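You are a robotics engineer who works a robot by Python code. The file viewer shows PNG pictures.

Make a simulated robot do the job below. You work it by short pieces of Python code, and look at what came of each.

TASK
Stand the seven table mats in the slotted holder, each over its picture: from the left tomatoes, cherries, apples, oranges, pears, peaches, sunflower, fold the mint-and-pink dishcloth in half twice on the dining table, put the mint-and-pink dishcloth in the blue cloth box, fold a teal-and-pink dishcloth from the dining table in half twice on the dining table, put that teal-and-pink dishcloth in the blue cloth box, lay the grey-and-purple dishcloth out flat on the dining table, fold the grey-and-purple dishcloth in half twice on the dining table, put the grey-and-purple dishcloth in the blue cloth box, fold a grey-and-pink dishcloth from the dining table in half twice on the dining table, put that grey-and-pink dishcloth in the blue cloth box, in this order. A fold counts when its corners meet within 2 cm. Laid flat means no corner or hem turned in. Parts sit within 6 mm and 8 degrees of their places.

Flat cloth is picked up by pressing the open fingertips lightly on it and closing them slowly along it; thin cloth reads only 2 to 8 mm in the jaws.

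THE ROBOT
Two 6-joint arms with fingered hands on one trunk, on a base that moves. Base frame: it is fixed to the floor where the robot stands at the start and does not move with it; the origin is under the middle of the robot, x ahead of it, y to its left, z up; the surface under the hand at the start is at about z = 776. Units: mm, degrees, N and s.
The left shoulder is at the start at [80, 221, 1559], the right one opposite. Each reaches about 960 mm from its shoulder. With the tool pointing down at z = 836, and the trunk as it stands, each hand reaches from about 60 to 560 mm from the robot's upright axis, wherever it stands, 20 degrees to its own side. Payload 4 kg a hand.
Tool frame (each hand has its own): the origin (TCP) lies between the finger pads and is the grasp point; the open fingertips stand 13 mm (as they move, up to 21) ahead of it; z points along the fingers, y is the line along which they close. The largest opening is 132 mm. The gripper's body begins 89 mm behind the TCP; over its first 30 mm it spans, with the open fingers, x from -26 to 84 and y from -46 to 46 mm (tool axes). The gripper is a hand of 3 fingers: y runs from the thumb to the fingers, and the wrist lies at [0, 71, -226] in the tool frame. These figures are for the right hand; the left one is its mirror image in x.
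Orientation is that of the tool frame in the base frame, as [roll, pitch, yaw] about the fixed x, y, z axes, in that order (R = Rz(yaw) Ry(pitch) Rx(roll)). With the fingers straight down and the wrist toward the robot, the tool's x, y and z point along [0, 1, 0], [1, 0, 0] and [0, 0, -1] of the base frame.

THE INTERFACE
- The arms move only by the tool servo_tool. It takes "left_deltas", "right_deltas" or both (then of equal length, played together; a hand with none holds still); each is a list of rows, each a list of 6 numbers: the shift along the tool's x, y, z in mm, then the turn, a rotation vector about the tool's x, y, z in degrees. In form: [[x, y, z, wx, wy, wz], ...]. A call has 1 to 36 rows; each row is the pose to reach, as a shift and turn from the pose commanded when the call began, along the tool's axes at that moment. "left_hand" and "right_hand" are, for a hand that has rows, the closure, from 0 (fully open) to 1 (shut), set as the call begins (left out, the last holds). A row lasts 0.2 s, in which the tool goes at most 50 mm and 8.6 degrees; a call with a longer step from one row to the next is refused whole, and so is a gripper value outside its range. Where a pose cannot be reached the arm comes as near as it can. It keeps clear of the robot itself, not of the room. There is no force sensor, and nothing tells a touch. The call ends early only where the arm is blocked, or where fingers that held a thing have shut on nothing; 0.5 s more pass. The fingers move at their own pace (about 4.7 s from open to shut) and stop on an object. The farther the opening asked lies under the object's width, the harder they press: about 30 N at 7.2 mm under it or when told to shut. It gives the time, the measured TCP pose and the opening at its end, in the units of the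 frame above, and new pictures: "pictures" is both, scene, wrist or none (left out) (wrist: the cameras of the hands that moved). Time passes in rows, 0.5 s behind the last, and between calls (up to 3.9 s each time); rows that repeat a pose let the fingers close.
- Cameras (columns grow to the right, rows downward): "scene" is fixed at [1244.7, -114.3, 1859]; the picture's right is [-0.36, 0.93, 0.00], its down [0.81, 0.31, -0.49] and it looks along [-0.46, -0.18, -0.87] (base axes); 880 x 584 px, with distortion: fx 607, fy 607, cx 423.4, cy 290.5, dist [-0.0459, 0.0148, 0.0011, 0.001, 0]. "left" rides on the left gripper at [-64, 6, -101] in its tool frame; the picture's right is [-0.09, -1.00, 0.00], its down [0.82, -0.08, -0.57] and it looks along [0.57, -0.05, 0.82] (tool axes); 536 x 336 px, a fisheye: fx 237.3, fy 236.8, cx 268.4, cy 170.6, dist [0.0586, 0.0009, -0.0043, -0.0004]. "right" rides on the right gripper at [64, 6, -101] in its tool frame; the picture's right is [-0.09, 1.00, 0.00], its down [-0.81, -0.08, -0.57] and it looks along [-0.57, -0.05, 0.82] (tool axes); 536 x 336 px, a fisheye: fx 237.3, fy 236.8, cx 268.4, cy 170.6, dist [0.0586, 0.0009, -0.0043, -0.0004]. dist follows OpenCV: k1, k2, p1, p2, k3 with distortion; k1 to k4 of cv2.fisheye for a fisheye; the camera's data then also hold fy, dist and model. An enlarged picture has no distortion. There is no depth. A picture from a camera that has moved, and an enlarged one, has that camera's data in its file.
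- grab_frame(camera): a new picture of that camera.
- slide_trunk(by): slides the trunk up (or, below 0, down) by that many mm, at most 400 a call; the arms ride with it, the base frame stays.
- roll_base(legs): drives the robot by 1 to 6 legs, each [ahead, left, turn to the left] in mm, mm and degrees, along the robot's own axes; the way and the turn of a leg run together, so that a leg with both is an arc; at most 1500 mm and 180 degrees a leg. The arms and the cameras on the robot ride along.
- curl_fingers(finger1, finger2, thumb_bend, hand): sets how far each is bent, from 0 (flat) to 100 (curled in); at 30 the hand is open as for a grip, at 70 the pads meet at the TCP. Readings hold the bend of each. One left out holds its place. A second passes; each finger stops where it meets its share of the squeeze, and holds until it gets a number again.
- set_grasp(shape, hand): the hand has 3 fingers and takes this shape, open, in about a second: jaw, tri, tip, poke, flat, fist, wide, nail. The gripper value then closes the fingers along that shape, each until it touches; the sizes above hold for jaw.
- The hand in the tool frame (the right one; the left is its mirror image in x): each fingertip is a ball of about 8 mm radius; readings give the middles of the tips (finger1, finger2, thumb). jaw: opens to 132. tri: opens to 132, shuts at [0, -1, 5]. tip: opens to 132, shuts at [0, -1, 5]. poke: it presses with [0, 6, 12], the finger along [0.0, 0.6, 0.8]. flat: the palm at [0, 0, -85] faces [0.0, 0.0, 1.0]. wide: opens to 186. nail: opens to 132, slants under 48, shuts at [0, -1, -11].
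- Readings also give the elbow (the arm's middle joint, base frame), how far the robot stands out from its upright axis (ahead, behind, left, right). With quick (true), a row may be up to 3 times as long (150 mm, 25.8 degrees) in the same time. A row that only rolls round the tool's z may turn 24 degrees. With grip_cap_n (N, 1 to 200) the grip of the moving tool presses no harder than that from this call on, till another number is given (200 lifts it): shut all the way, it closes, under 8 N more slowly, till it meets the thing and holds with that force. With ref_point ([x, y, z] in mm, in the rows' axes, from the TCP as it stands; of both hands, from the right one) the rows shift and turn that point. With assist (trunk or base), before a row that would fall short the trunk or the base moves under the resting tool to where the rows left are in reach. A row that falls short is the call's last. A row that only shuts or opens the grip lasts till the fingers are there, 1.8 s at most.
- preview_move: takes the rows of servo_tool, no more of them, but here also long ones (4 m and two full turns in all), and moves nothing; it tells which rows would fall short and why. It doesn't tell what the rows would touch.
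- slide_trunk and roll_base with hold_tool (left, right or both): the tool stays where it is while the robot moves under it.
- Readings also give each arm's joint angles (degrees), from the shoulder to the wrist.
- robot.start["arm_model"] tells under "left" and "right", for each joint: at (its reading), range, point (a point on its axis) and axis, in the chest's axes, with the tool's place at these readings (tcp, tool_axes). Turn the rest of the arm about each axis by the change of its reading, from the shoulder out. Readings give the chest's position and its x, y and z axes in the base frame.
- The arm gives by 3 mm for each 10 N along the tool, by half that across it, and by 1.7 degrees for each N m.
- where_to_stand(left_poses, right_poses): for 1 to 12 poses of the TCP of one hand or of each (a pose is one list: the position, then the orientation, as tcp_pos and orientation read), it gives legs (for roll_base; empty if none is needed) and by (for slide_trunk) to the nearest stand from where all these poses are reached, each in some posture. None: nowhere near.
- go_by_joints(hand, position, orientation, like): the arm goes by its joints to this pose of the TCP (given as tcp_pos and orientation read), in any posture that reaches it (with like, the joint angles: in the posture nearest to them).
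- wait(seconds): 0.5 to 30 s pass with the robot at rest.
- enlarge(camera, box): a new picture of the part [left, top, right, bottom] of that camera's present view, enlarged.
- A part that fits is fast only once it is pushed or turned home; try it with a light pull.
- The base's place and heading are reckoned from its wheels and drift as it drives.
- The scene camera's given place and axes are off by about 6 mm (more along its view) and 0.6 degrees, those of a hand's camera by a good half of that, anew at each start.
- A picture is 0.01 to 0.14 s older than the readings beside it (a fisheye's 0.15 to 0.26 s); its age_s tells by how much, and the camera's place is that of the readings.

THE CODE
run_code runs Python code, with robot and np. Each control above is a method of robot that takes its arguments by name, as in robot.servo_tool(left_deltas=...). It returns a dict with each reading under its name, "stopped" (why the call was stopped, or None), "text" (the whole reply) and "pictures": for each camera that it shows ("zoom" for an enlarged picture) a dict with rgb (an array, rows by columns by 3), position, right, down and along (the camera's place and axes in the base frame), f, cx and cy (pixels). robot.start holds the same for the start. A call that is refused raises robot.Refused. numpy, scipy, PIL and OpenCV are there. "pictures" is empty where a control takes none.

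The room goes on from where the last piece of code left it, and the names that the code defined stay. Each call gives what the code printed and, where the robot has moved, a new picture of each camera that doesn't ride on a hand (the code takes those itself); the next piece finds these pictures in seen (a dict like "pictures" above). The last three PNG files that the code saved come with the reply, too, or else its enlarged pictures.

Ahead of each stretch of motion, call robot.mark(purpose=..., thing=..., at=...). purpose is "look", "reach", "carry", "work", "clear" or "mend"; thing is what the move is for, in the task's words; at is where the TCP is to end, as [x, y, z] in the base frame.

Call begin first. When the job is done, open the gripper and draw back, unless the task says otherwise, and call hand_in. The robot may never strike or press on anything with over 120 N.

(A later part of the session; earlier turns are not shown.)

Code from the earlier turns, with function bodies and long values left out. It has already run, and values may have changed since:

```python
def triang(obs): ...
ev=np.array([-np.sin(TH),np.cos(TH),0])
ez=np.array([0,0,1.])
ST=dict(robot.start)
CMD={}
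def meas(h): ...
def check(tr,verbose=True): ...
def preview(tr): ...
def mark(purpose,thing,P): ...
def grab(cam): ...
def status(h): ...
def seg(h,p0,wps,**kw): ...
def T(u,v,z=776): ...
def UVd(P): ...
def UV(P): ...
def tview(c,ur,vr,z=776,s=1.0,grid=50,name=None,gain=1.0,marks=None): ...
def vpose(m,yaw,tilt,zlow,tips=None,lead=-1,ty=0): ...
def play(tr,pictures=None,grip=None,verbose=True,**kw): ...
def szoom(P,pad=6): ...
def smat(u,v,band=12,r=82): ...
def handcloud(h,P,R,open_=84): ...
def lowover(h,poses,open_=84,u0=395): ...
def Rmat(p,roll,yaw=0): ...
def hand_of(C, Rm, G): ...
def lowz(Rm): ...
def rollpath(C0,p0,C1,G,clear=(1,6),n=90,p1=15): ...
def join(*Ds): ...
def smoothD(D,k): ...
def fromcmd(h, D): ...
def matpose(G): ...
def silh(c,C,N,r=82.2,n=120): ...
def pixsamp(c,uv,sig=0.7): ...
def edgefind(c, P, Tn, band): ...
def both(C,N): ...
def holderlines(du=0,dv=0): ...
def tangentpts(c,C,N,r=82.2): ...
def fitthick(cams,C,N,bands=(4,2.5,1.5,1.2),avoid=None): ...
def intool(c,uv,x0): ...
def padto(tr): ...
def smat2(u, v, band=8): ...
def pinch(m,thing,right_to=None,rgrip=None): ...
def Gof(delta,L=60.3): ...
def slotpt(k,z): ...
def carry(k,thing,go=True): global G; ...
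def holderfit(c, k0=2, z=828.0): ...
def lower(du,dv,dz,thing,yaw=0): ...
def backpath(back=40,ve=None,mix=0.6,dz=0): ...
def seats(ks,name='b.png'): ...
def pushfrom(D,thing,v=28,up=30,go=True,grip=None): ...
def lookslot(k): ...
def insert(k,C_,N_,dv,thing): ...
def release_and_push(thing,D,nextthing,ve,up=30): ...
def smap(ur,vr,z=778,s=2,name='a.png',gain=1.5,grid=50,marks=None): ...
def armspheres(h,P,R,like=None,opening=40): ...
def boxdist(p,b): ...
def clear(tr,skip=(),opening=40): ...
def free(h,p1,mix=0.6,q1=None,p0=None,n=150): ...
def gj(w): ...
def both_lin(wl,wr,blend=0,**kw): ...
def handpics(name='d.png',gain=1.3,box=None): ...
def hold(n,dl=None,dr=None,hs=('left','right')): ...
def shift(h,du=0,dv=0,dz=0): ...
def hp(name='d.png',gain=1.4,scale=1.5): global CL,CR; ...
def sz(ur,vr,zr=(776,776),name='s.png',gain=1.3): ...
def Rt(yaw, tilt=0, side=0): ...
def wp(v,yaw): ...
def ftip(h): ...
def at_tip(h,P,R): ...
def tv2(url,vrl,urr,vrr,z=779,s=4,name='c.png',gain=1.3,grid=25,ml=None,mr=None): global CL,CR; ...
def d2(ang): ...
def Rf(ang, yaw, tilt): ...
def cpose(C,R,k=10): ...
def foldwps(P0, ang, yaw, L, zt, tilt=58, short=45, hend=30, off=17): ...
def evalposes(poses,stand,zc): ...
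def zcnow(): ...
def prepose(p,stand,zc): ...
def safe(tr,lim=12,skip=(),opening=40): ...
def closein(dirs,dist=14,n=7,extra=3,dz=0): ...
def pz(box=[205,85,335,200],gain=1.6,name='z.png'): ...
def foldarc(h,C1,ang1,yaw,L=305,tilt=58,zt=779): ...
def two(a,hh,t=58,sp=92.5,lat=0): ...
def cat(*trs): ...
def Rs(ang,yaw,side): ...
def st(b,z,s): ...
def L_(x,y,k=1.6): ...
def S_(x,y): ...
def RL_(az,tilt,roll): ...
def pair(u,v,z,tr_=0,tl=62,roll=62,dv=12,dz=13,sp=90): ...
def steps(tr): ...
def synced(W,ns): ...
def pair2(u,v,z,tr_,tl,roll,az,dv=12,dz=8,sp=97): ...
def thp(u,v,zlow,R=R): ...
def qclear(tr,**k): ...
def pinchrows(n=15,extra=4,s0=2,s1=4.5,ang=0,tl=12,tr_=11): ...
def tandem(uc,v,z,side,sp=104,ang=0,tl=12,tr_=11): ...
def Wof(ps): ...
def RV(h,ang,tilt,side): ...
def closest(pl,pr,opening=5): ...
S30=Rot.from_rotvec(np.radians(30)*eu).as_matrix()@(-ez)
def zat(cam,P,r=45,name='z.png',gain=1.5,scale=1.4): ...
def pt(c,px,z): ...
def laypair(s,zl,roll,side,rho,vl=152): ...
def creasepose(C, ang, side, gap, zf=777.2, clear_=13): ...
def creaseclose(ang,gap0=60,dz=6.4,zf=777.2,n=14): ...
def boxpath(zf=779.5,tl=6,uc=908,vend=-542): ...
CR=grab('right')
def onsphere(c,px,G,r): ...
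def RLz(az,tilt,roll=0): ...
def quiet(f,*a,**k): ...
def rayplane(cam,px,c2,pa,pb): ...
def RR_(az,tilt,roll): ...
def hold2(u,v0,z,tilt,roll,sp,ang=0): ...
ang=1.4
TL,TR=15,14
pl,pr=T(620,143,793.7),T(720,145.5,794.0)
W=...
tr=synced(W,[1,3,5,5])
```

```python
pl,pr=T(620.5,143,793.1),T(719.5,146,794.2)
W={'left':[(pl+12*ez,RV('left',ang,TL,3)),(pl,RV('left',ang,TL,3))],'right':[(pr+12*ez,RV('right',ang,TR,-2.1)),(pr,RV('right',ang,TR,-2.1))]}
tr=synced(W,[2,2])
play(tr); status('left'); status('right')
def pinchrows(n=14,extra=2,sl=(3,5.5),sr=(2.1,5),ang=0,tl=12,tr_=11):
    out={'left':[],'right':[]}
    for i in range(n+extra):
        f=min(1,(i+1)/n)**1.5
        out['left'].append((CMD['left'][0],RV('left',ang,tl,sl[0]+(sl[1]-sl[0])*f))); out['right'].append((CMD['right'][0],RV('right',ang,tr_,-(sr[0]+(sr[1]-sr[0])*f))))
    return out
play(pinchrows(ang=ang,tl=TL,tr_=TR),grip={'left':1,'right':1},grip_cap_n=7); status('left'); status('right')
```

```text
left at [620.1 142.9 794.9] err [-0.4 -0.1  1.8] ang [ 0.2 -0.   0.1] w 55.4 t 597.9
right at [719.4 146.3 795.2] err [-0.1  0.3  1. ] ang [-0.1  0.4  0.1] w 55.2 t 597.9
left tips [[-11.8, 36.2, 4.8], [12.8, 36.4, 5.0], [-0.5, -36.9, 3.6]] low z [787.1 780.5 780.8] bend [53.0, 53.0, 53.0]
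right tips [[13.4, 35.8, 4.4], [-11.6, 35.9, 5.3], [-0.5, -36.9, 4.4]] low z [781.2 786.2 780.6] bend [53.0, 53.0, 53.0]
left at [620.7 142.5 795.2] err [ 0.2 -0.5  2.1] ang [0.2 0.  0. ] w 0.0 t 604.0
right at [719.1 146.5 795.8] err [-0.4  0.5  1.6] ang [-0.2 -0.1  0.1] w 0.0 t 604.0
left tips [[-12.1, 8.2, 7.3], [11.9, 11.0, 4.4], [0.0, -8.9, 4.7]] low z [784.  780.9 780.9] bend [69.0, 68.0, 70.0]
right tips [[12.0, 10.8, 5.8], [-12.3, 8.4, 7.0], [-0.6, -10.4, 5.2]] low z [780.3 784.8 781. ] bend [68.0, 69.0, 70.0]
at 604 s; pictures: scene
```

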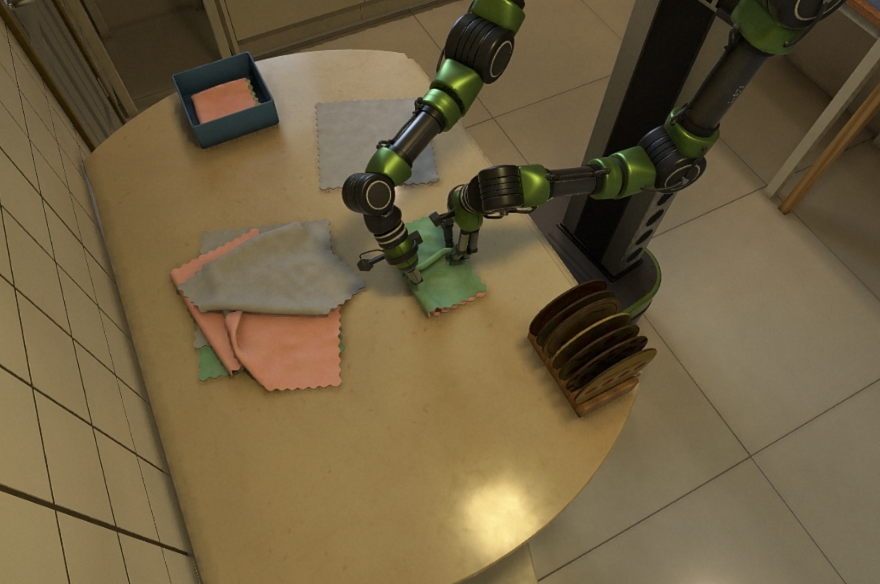

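```python
smap((560,800),(-40,320),z=780,s=3,name='a.png',gain=1.3,grid=25)
hp(); pz()
```

```text
at 604 s; pictures: a.png, d.png, z.png
```

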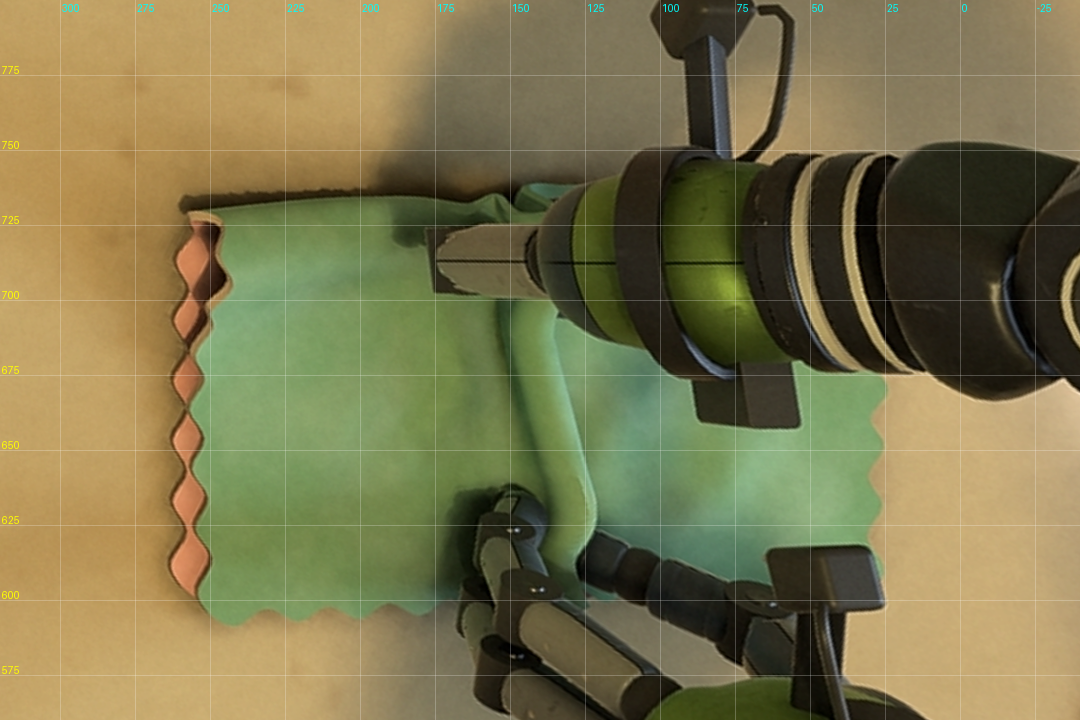

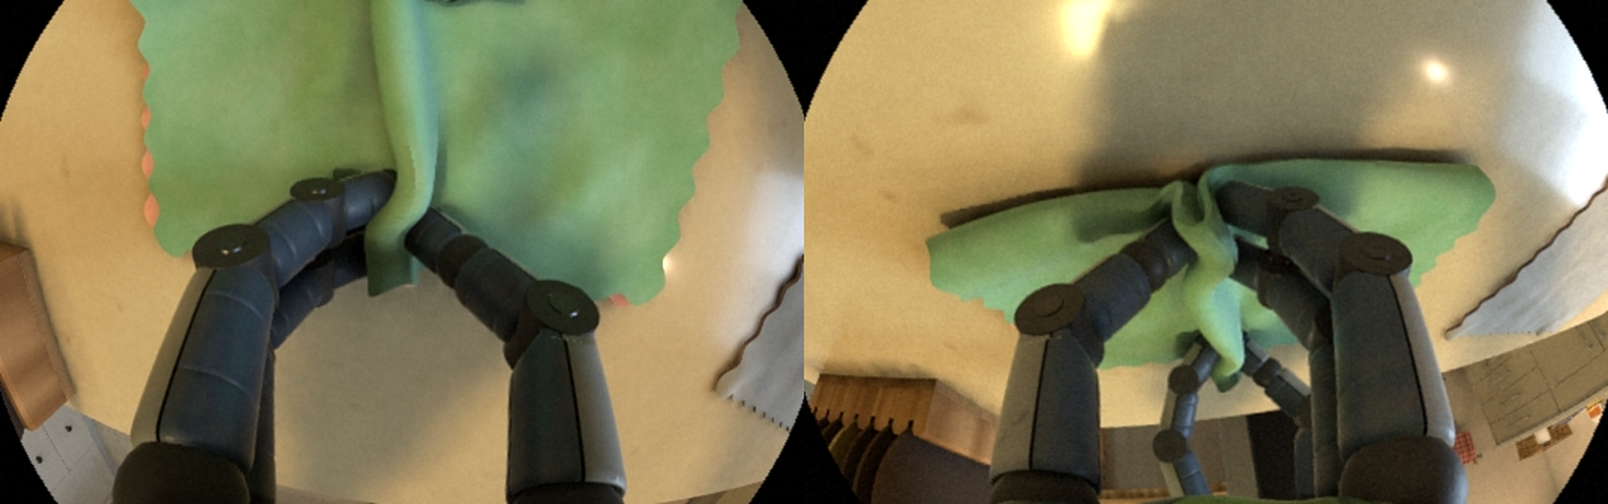

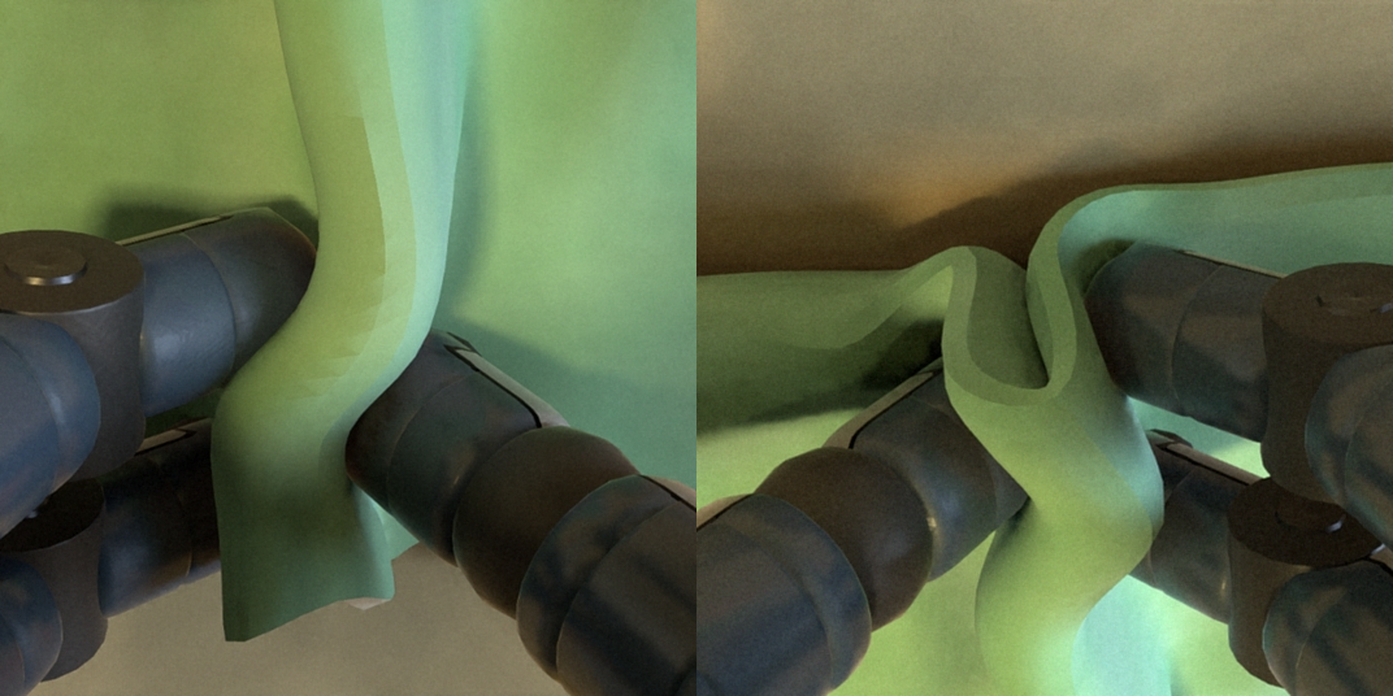

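```python
SPT=99.2
def td(v,z,s,uc=670,a=0): return tandem(uc,v,z,s,sp=SPT,ang=a,tl=TL,tr_=TR)
first=((T(620.5,143,812),RV('left',ang,TL,3)),(T(719.5,146,812),RV('right',ang,TR,-1)))
ps=[first,td(160,880,12,a=0.7),td(180,926,29)]
tr=synced(Wof(ps),[2,4,4]); ok=safe(tr,lim=5,opening=5); check(tr)
if ok:
    mark('work','teal-and-pink dishcloth',ps[-1][1][0])
    play(tr,grip={'left':1,'right':1},grip_cap_n=12); status('left'); status('right')
```

```text
clear: {'table left': 42, 'table right': 43, 'arms': 13}
left 10 rows; q end [ -25.9   10.7  109.8    7.9 -105.5  103. ] min [ -25.9    3.5   96.1    7.9 -105.5   95.8] max [-17.3  10.7 110.   33.9 -79.6 103.6] maxstep 5.5 elbow/wrist end [ 264.6  235.7 1009.2  562.   136.5 1150.8] low z [ 998.5 1019.1]
right 10 rows; q end [-10.6  33.5  63.4  69.7 -86.  111.6] min [-17.8  33.5  34.8  38.9 -87.  110.7] max [-10.6  43.6  63.4  69.7 -76.9 114.7] maxstep 6.0 elbow/wrist end [ 447.   -94.6 1079.4  774.2   11.7 1083.1] low z [1079.4 1020.4]
left at [620.3 179.8 926. ] err [-0.1 -0.2  0. ] ang [ 0.1 -0.1 -0.3] w 0.0 t 606.6
right at [719.1 179.4 927. ] err [-0.5 -0.6  1. ] ang [-0.1  0.  -0. ] w 0.0 t 606.6
left tips [[-11.9, 9.4, 7.2], [12.3, 10.4, 4.9], [0.2, -8.3, 4.8]] low z [919.2 916.  908.9] bend [69.0, 69.0, 70.0]
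right tips [[12.0, 10.6, 5.2], [-12.2, 6.9, 6.9], [-0.6, -10.4, 5.2]] low z [906.9 912.4 918.7] bend [69.0, 70.0, 70.0]
at 607 s; pictures: scene
```

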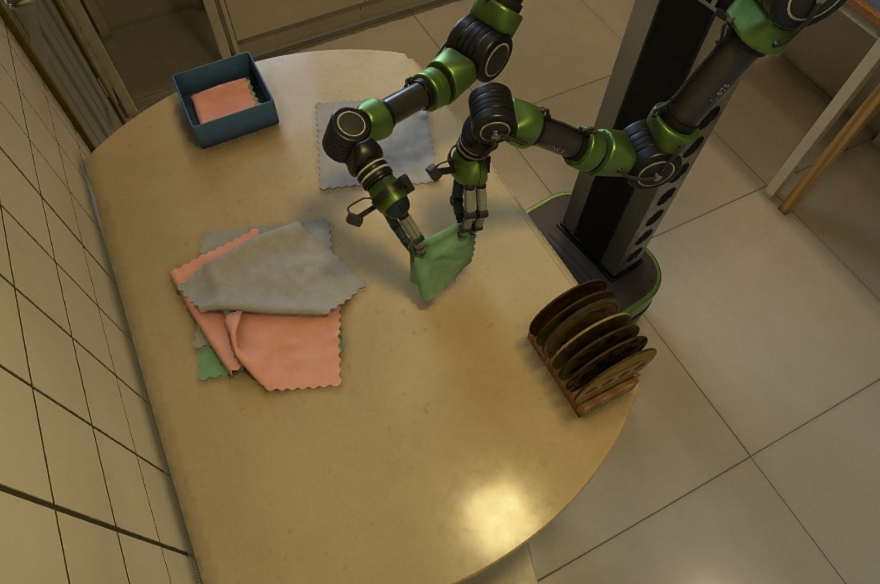

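```python
c=sz((580,780),(120,300),(776,940),name='s.png')
hp()
```

```text
at 607 s; pictures: s.png, d.png
```

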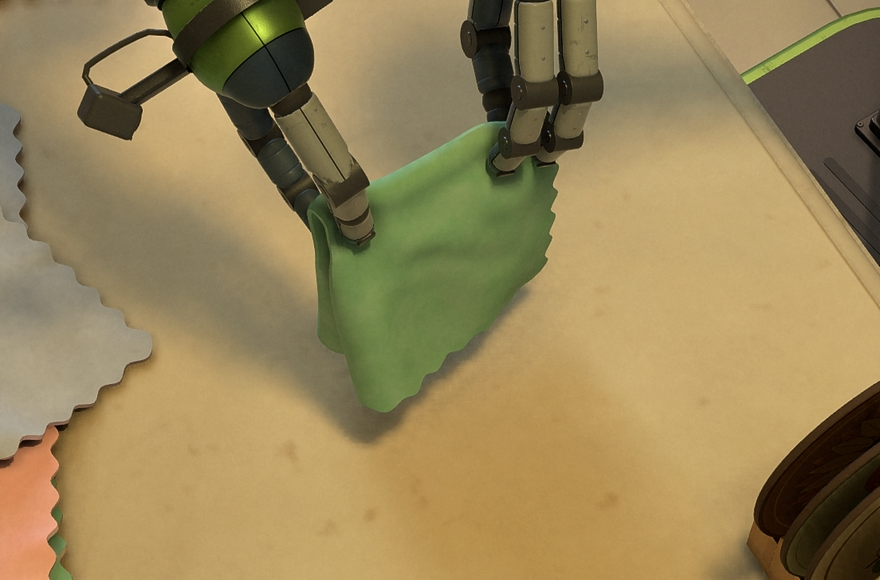

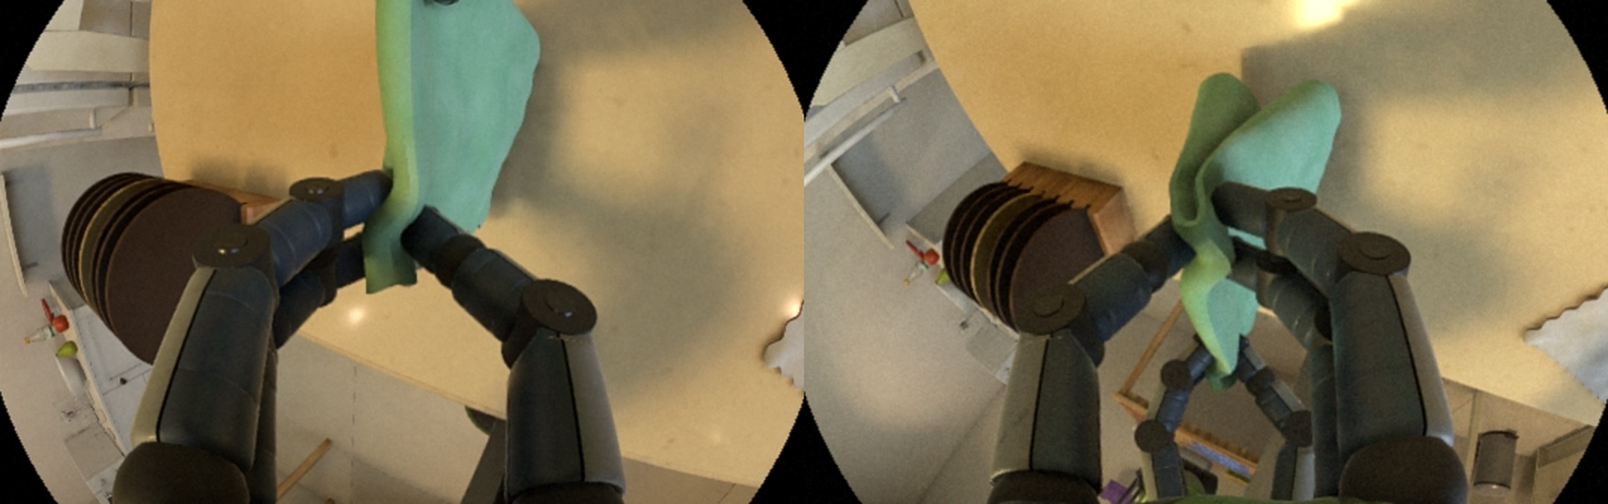

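```python
P,res=triang([(c,(330,350)),(CR,((1322-804)/1.5,82/1.5))]); print(UV(P),res)
zt=float(np.clip(926-(P[2]-777),903,916)); print('touchdown',zt)
ps=[td(v,z,s) for v,z,s in ((170,zt+1,30),(120,zt-15,32),(88,zt-34,33),(62,zt-62,32),(44,824,31),(30,812,30))]
tr=synced(Wof(ps),[2,3,2,3,3,3]); ok=safe(tr,lim=4,opening=5)
if ok:
    mark('work','teal-and-pink dishcloth',ps[-1][1][0])
    play(tr)
```

```text
[723.4 177.  783.6] [np.float64(1.2120063624880735), np.float64(1.2120063624880453)]
touchdown 916.0
clear: {'table left': 37, 'table right': 31, 'arms': 14}
left at [620.3  29.6 812.6] err [-0.1 -0.4  0.6] ang [-0.2 -0.3  0.1] w 0.0 t 611.9
right at [719.2  29.8 812.8] err [-0.4 -0.2  0.8] ang [-0.2  0.1 -0.3] w 0.0 t 611.9
at 612 s; pictures: scene
```

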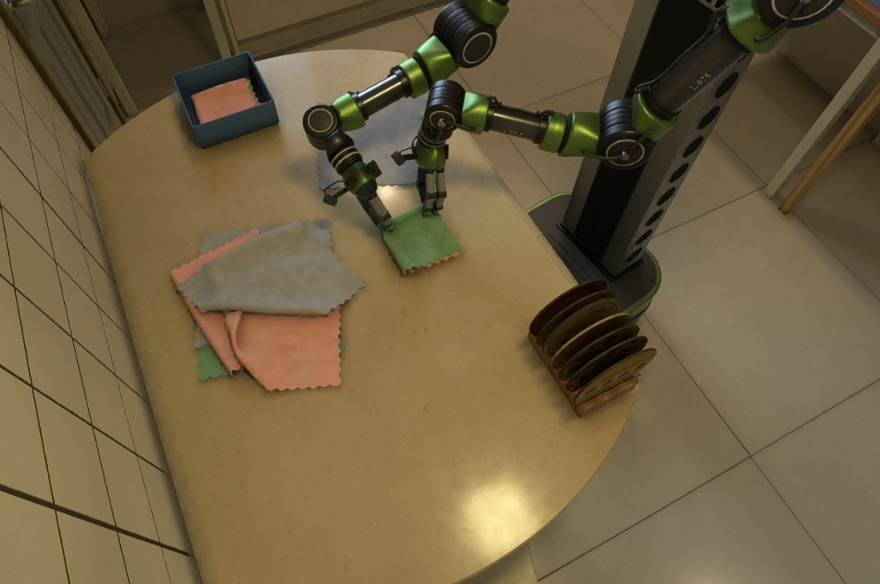

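```python
smap((560,800),(-60,240),z=784,s=3,name='a.png',gain=1.3,grid=25)
c1=sz((585,635),(115,165),(776,790),name='s.png',gain=1.5)
```

```text
at 612 s; pictures: a.png, s.png
```

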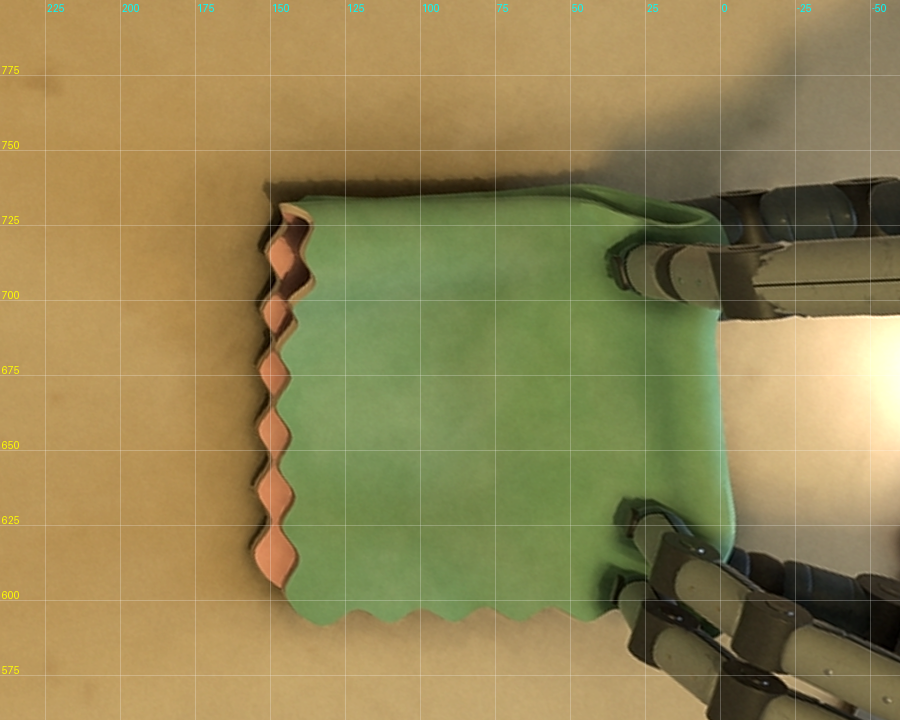

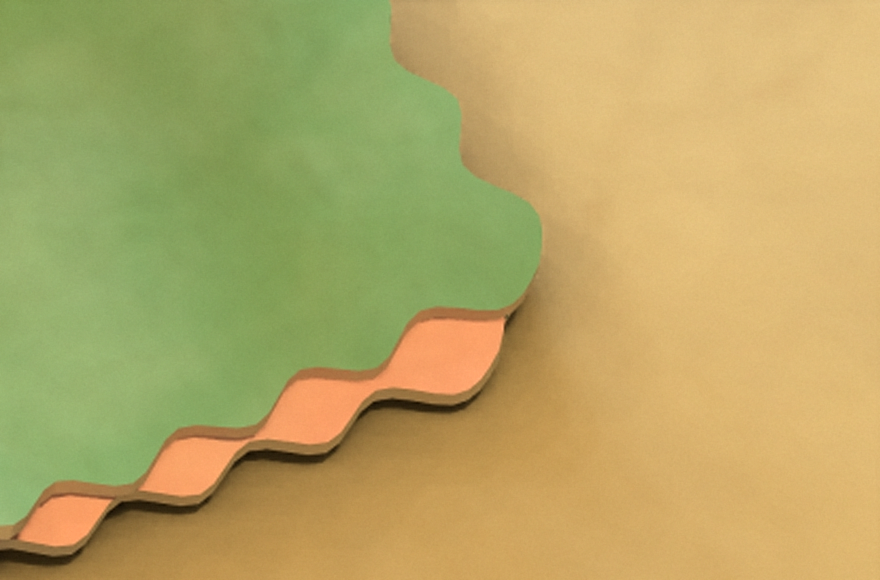

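```python
(PL,RLq),(PR,RRq)=CMD['left'],CMD['right']
W={'left':[(PL-4*S30,RLq),(PL-40*S30+8*ez,RLq),(T(590,100,880),RL_(0,26,10)),(T(560,215,835),RL_(0,66,70))],
   'right':[(PR-4*S30,RRq),(PR-40*S30+8*ez,RRq),(T(712,10,868),Rt(-90,-9,20)),(T(668,20,860),Rt(-90,0,6))]}
tr=synced(W,[4,3,4,7]); ok=safe(tr,lim=4,opening={'left':36,'right':44}); check(tr)
if ok:
    mark('clear','teal-and-pink dishcloth',W['right'][-1][0])
    play(tr,grip={'left':gj(36),'right':gj(44)},grip_cap_n=7)
```

```text
clear: {'col left': 45, 'table left': 24, 'table right': 27, 'arms': 11}
left 30 rows; q end [-15.1 -25.  116.8  10.2 -63.1  17.8] min [-44.8 -25.   81.3   1.7 -89.1  17.8] max [-11.3  19.3 121.3  36.5 -63.1 118.8] maxstep 7.2 elbow/wrist end [  41.1  285.2 1014.6  381.   239.4  987.4] low z [993.7 987.4]
right 30 rows; q end [ -4.6  12.6  94.4  44.9 -93.2 110.3] min [ -4.6  12.6  48.   44.9 -99.1  89.5] max [  6.6  30.9  94.4  70.7 -93.2 110.5] maxstep 4.4 elbow/wrist end [ 337.3 -144.6 1013.   668.   -74.2 1076.9] low z [1013.   966.3]
left at [560.  215.3 835.3] err [0.  0.3 0.3] ang [-0.  -0.1 -0.1] w 36.5 t 619.9
right at [667.5  20.1 861. ] err [-0.5  0.1  1. ] ang [0.1 0.  0.3] w 44.6 t 619.9
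at 620 s; pictures: scene
```

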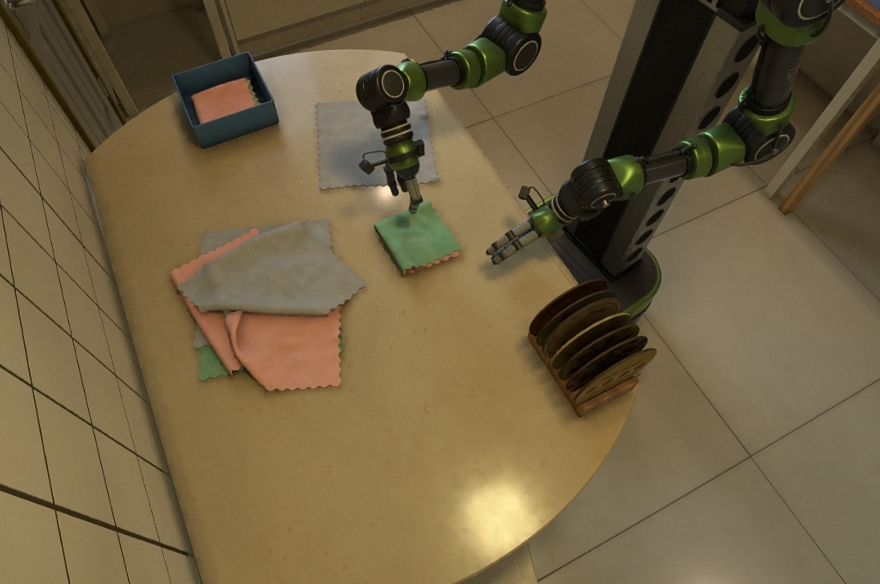

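```python
smap((560,800),(-60,240),z=784,s=3,name='a.png',gain=1.3,grid=25)
ZL=zat('left',T(603,130,781),50,gain=1.7,scale=1.6)
tview(ZL,(580,640),(90,170),z=780,s=12,name='b.png',gain=1.7,grid=5); print(UV(ZL['position']))
```

```text
[478.9 158.1 899.4]
at 620 s; pictures: a.png, z.png, b.png
```

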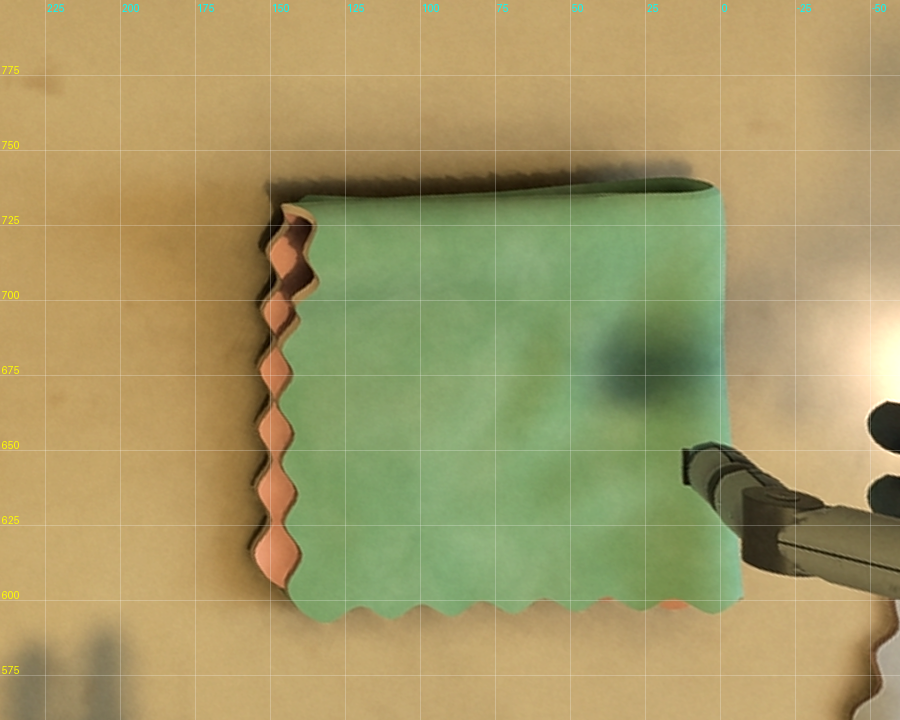

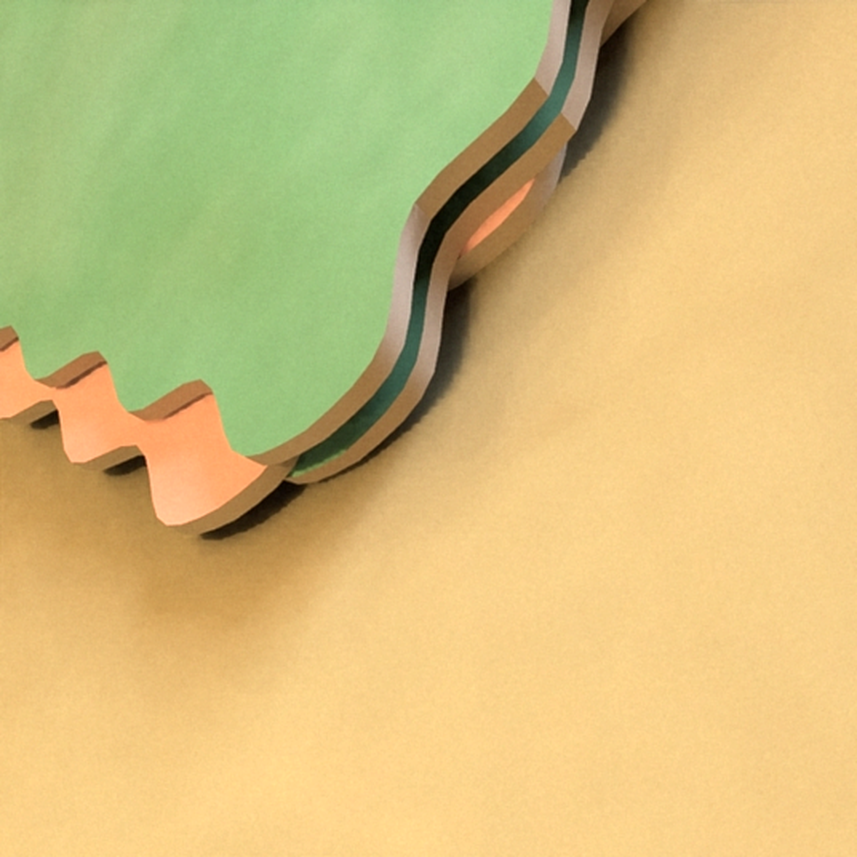

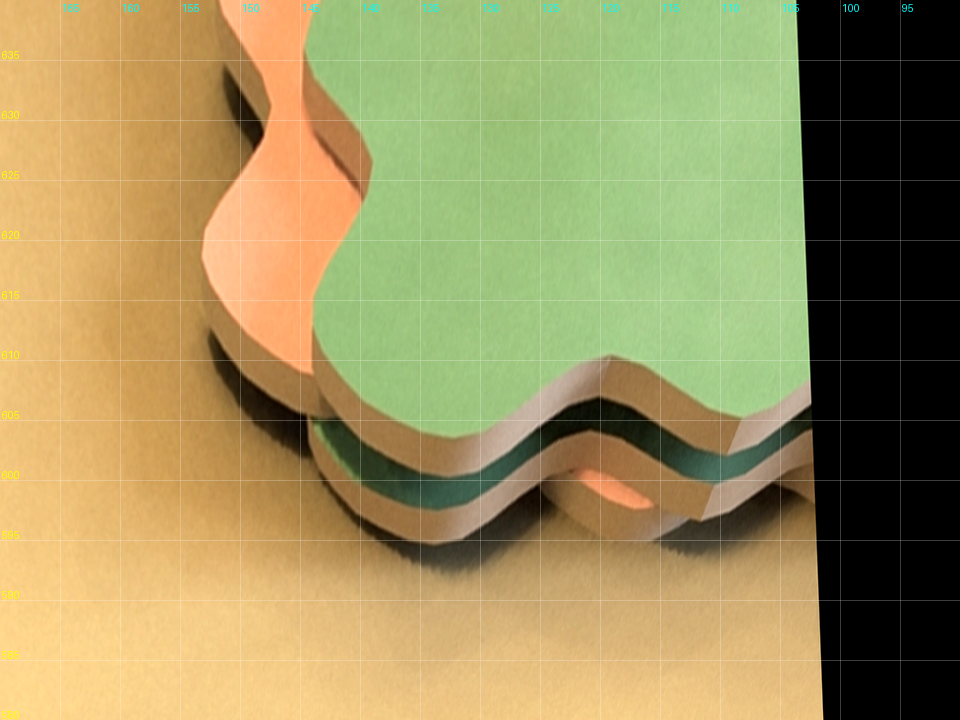

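```python
CR=grab('right'); tview(CR,(570,760),(-40,170),z=786,s=3,name='b.png',gain=1.3,grid=25);
```

```text
at 620 s; pictures: b.png
```

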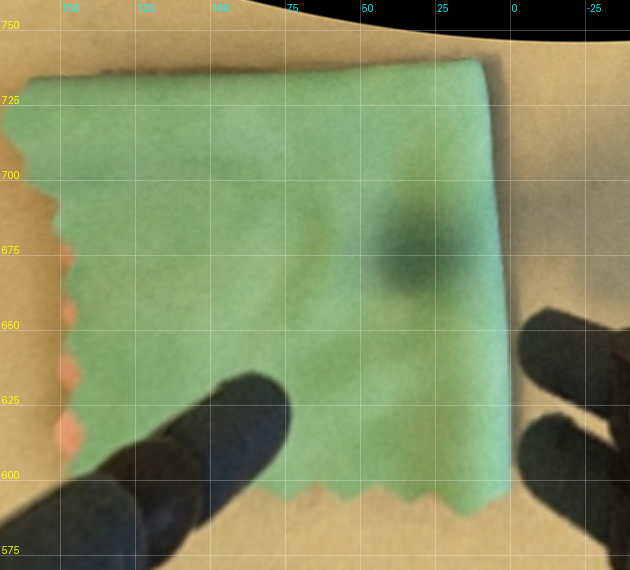

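```python
ang=3
p=creasepose((668,3),ang,6.5,60,zf=777.4)
tr=synced({'right':[(p[0]+22*ez,p[1]),p]},[3,3]); print(safe(tr,opening=44))
mark('mend','teal-and-pink dishcloth',p[0])
play(tr); status('right')
play(creaseclose(ang),grip={'right':1},grip_cap_n=7); status('right')
PR,RRq=CMD['right']
W={'right':[(PR+12*ez+2*ev,RRq),(T(668,80,880),Rs(1,-90,8)),(T(668,125,942),Rs(0,-90,0))],
   'left':[(T(558,208,838),RL_(0,66,62)),(T(553,165,850),RL_(0,64,28)),(T(550,135,852),Rt(90,62,0))]}
tr=synced(W,[2,5,5]); ok=safe(tr,opening={'left':56,'right':10})
if ok and ST['right_gripper_width']>3:
    mark('mend','teal-and-pink dishcloth',W['right'][-1][0])
    play(tr,grip={'right':1,'left':gj(58)},grip_cap_n=12); status('right')
```

```text
clear: {'col left': 59, 'table left': 22, 'table right': 33}
True
right at [667.4  18.9 794.5] err [0.2 0.2 0.8] ang [0.2 0.2 0.1] w 44.6 t 621.5
right tips [[12.3, 31.2, 5.3], [-12.6, 30.5, 4.7], [0.2, -30.9, 4.2]] low z [777.6 778.2 784.9] bend [57.0, 56.0, 56.0]
right at [667.4  18.6 794.2] err [ 0.2 -0.1  1.2] ang [-0.2  0.2  0.1] w 1.2 t 624.5
right tips [[12.2, 4.8, 4.9], [-11.8, 4.0, 5.9], [0.2, -15.2, 4.6]] low z [780.2 779.4 784.8] bend [71.0, 71.0, 67.0]
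clear: {'col left': 58, 'table left': 20, 'table right': 28}
at 625 s; pictures: scene
```

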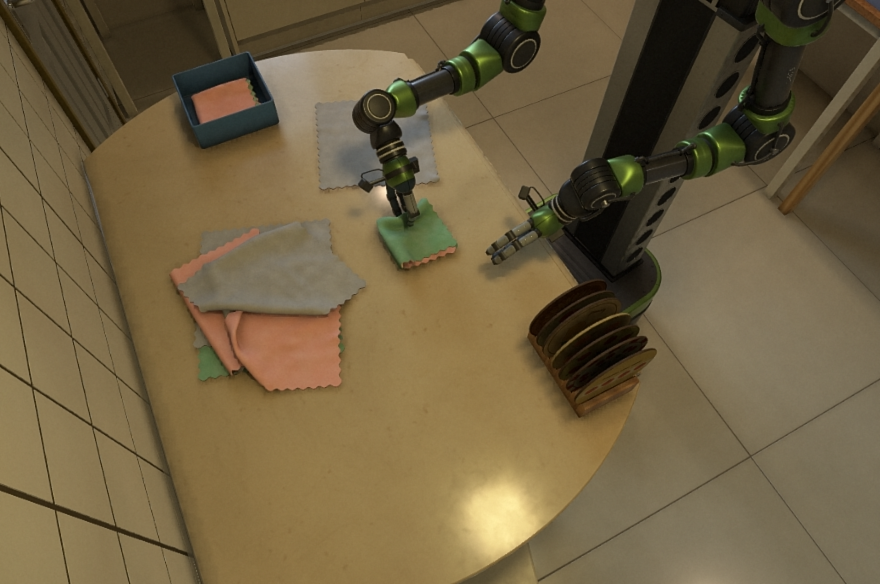

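```python
c=sz((580,760),(60,200),(800,950),name='s.png')
hp()
Z1=zat('left',T(600,135,850),90,name='z2.png',scale=1.6,gain=1.5)
```

```text
at 625 s; pictures: s.png, d.png, z2.png
```

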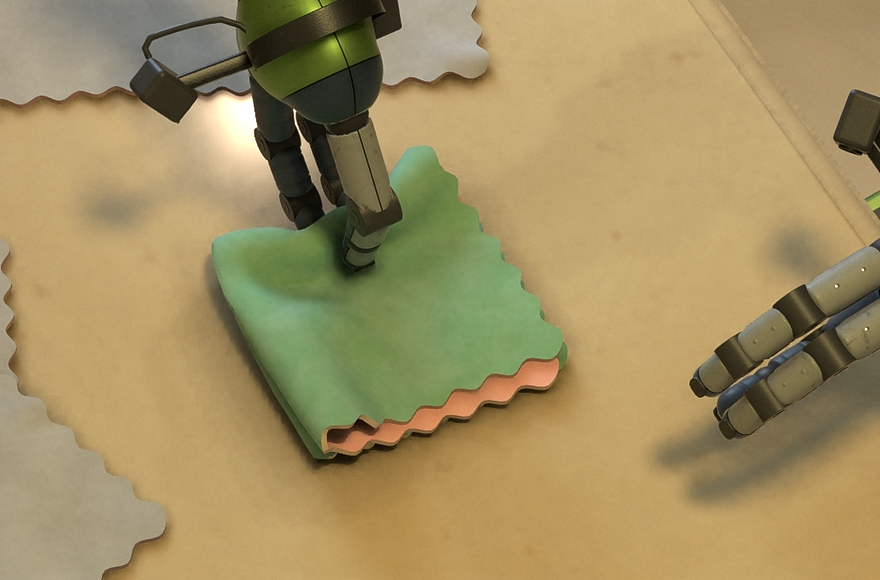

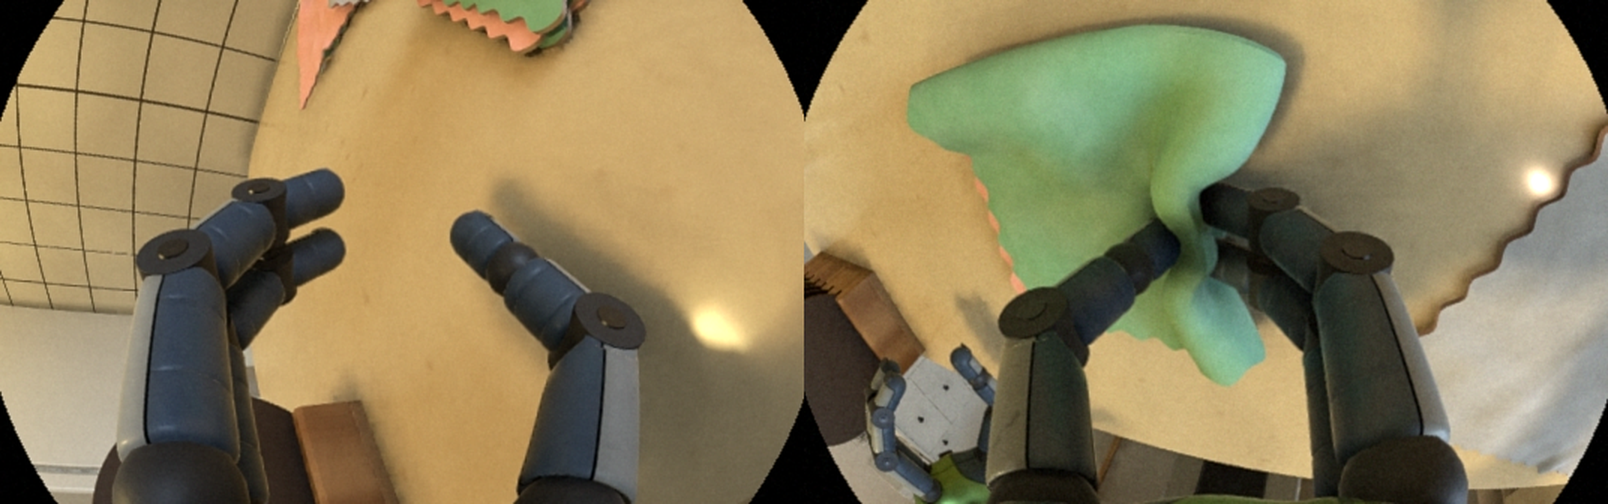

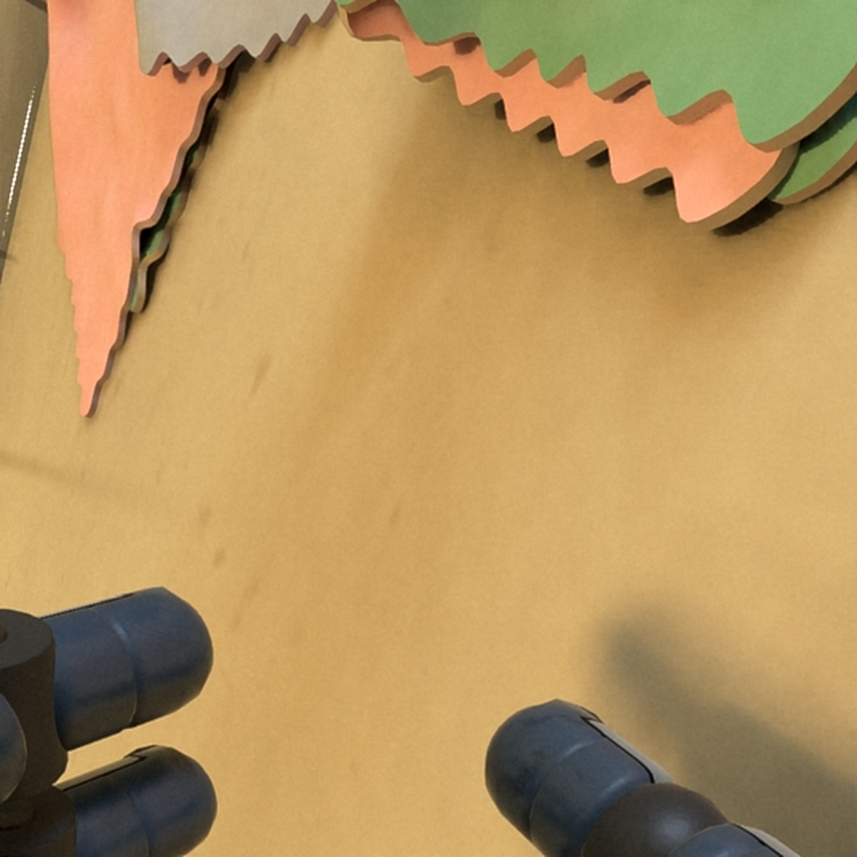

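```python
z=zat('right',meas('right')[0],80,gain=1.5,scale=1.6)
```

```text
at 625 s; pictures: z.png
```

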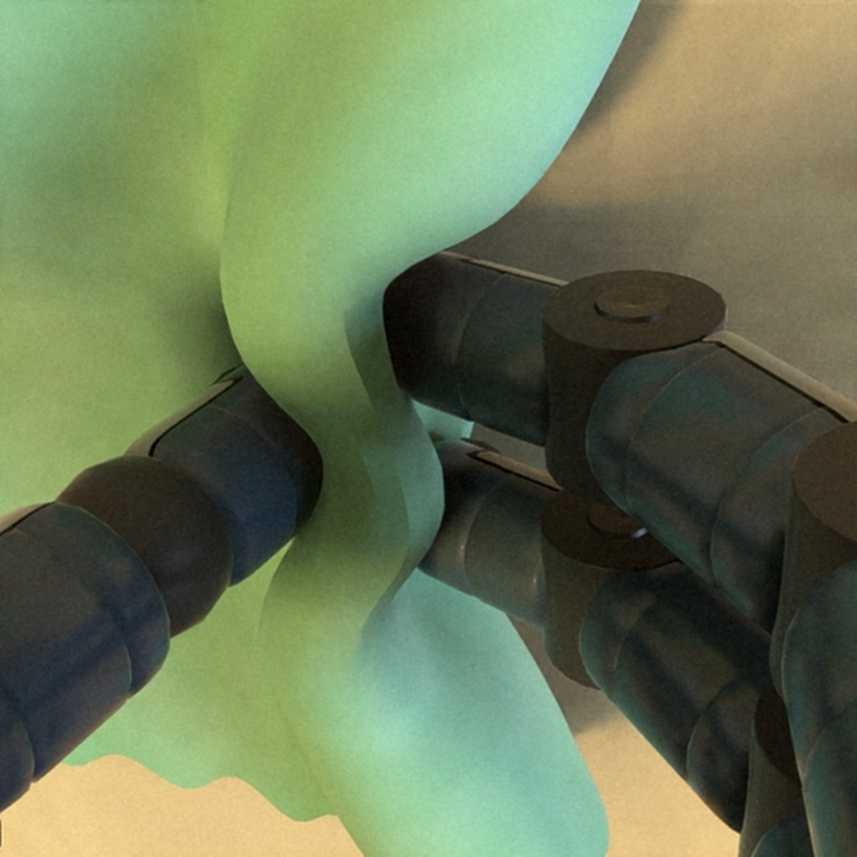

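```python
mark('mend','teal-and-pink dishcloth',W['right'][-1][0])
play(tr,grip={'right':1,'left':gj(58)},grip_cap_n=12); status('right')
```

```text
right at [667.8 125.3 942.5] err [-0.2  0.3  0.5] ang [0.2 0.2 0.2] w 0.7 t 628.1
left at [549.9 135.5 852.1] err [-0.1  0.5  0.1] ang [-0.1 -0.2 -0. ] w 57.6 t 628.1
right tips [[11.5, 4.0, 5.5], [-11.8, 4.0, 5.9], [0.6, -12.8, 4.1]] low z [929.  928.5 929.4] bend [71.0, 71.0, 67.0]
at 628 s; pictures: scene
```

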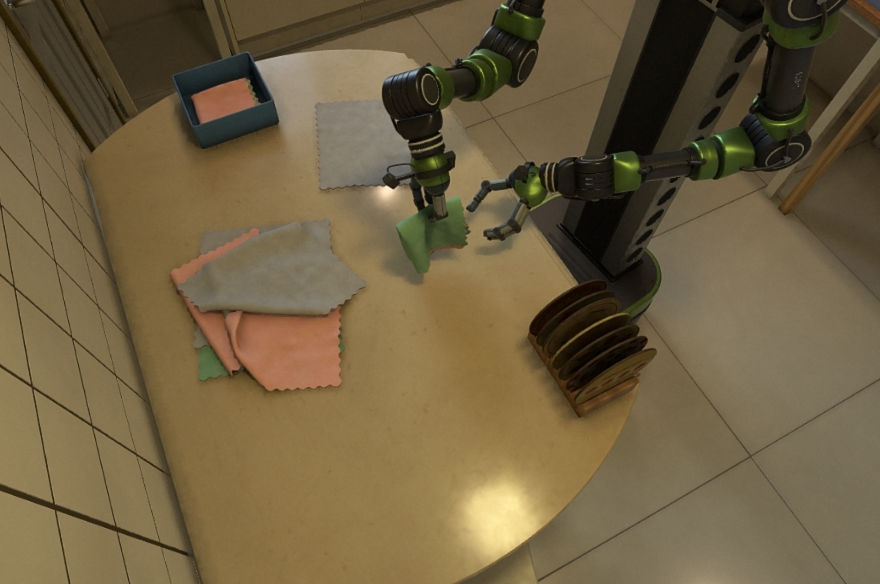

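```python
c=sz((580,760),(60,200),(800,950),name='s.png')
hp()
Z1=zat('left',T(600,135,850),90,name='z2.png',scale=1.6,gain=1.5)
```

```text
at 628 s; pictures: s.png, d.png, z2.png
```

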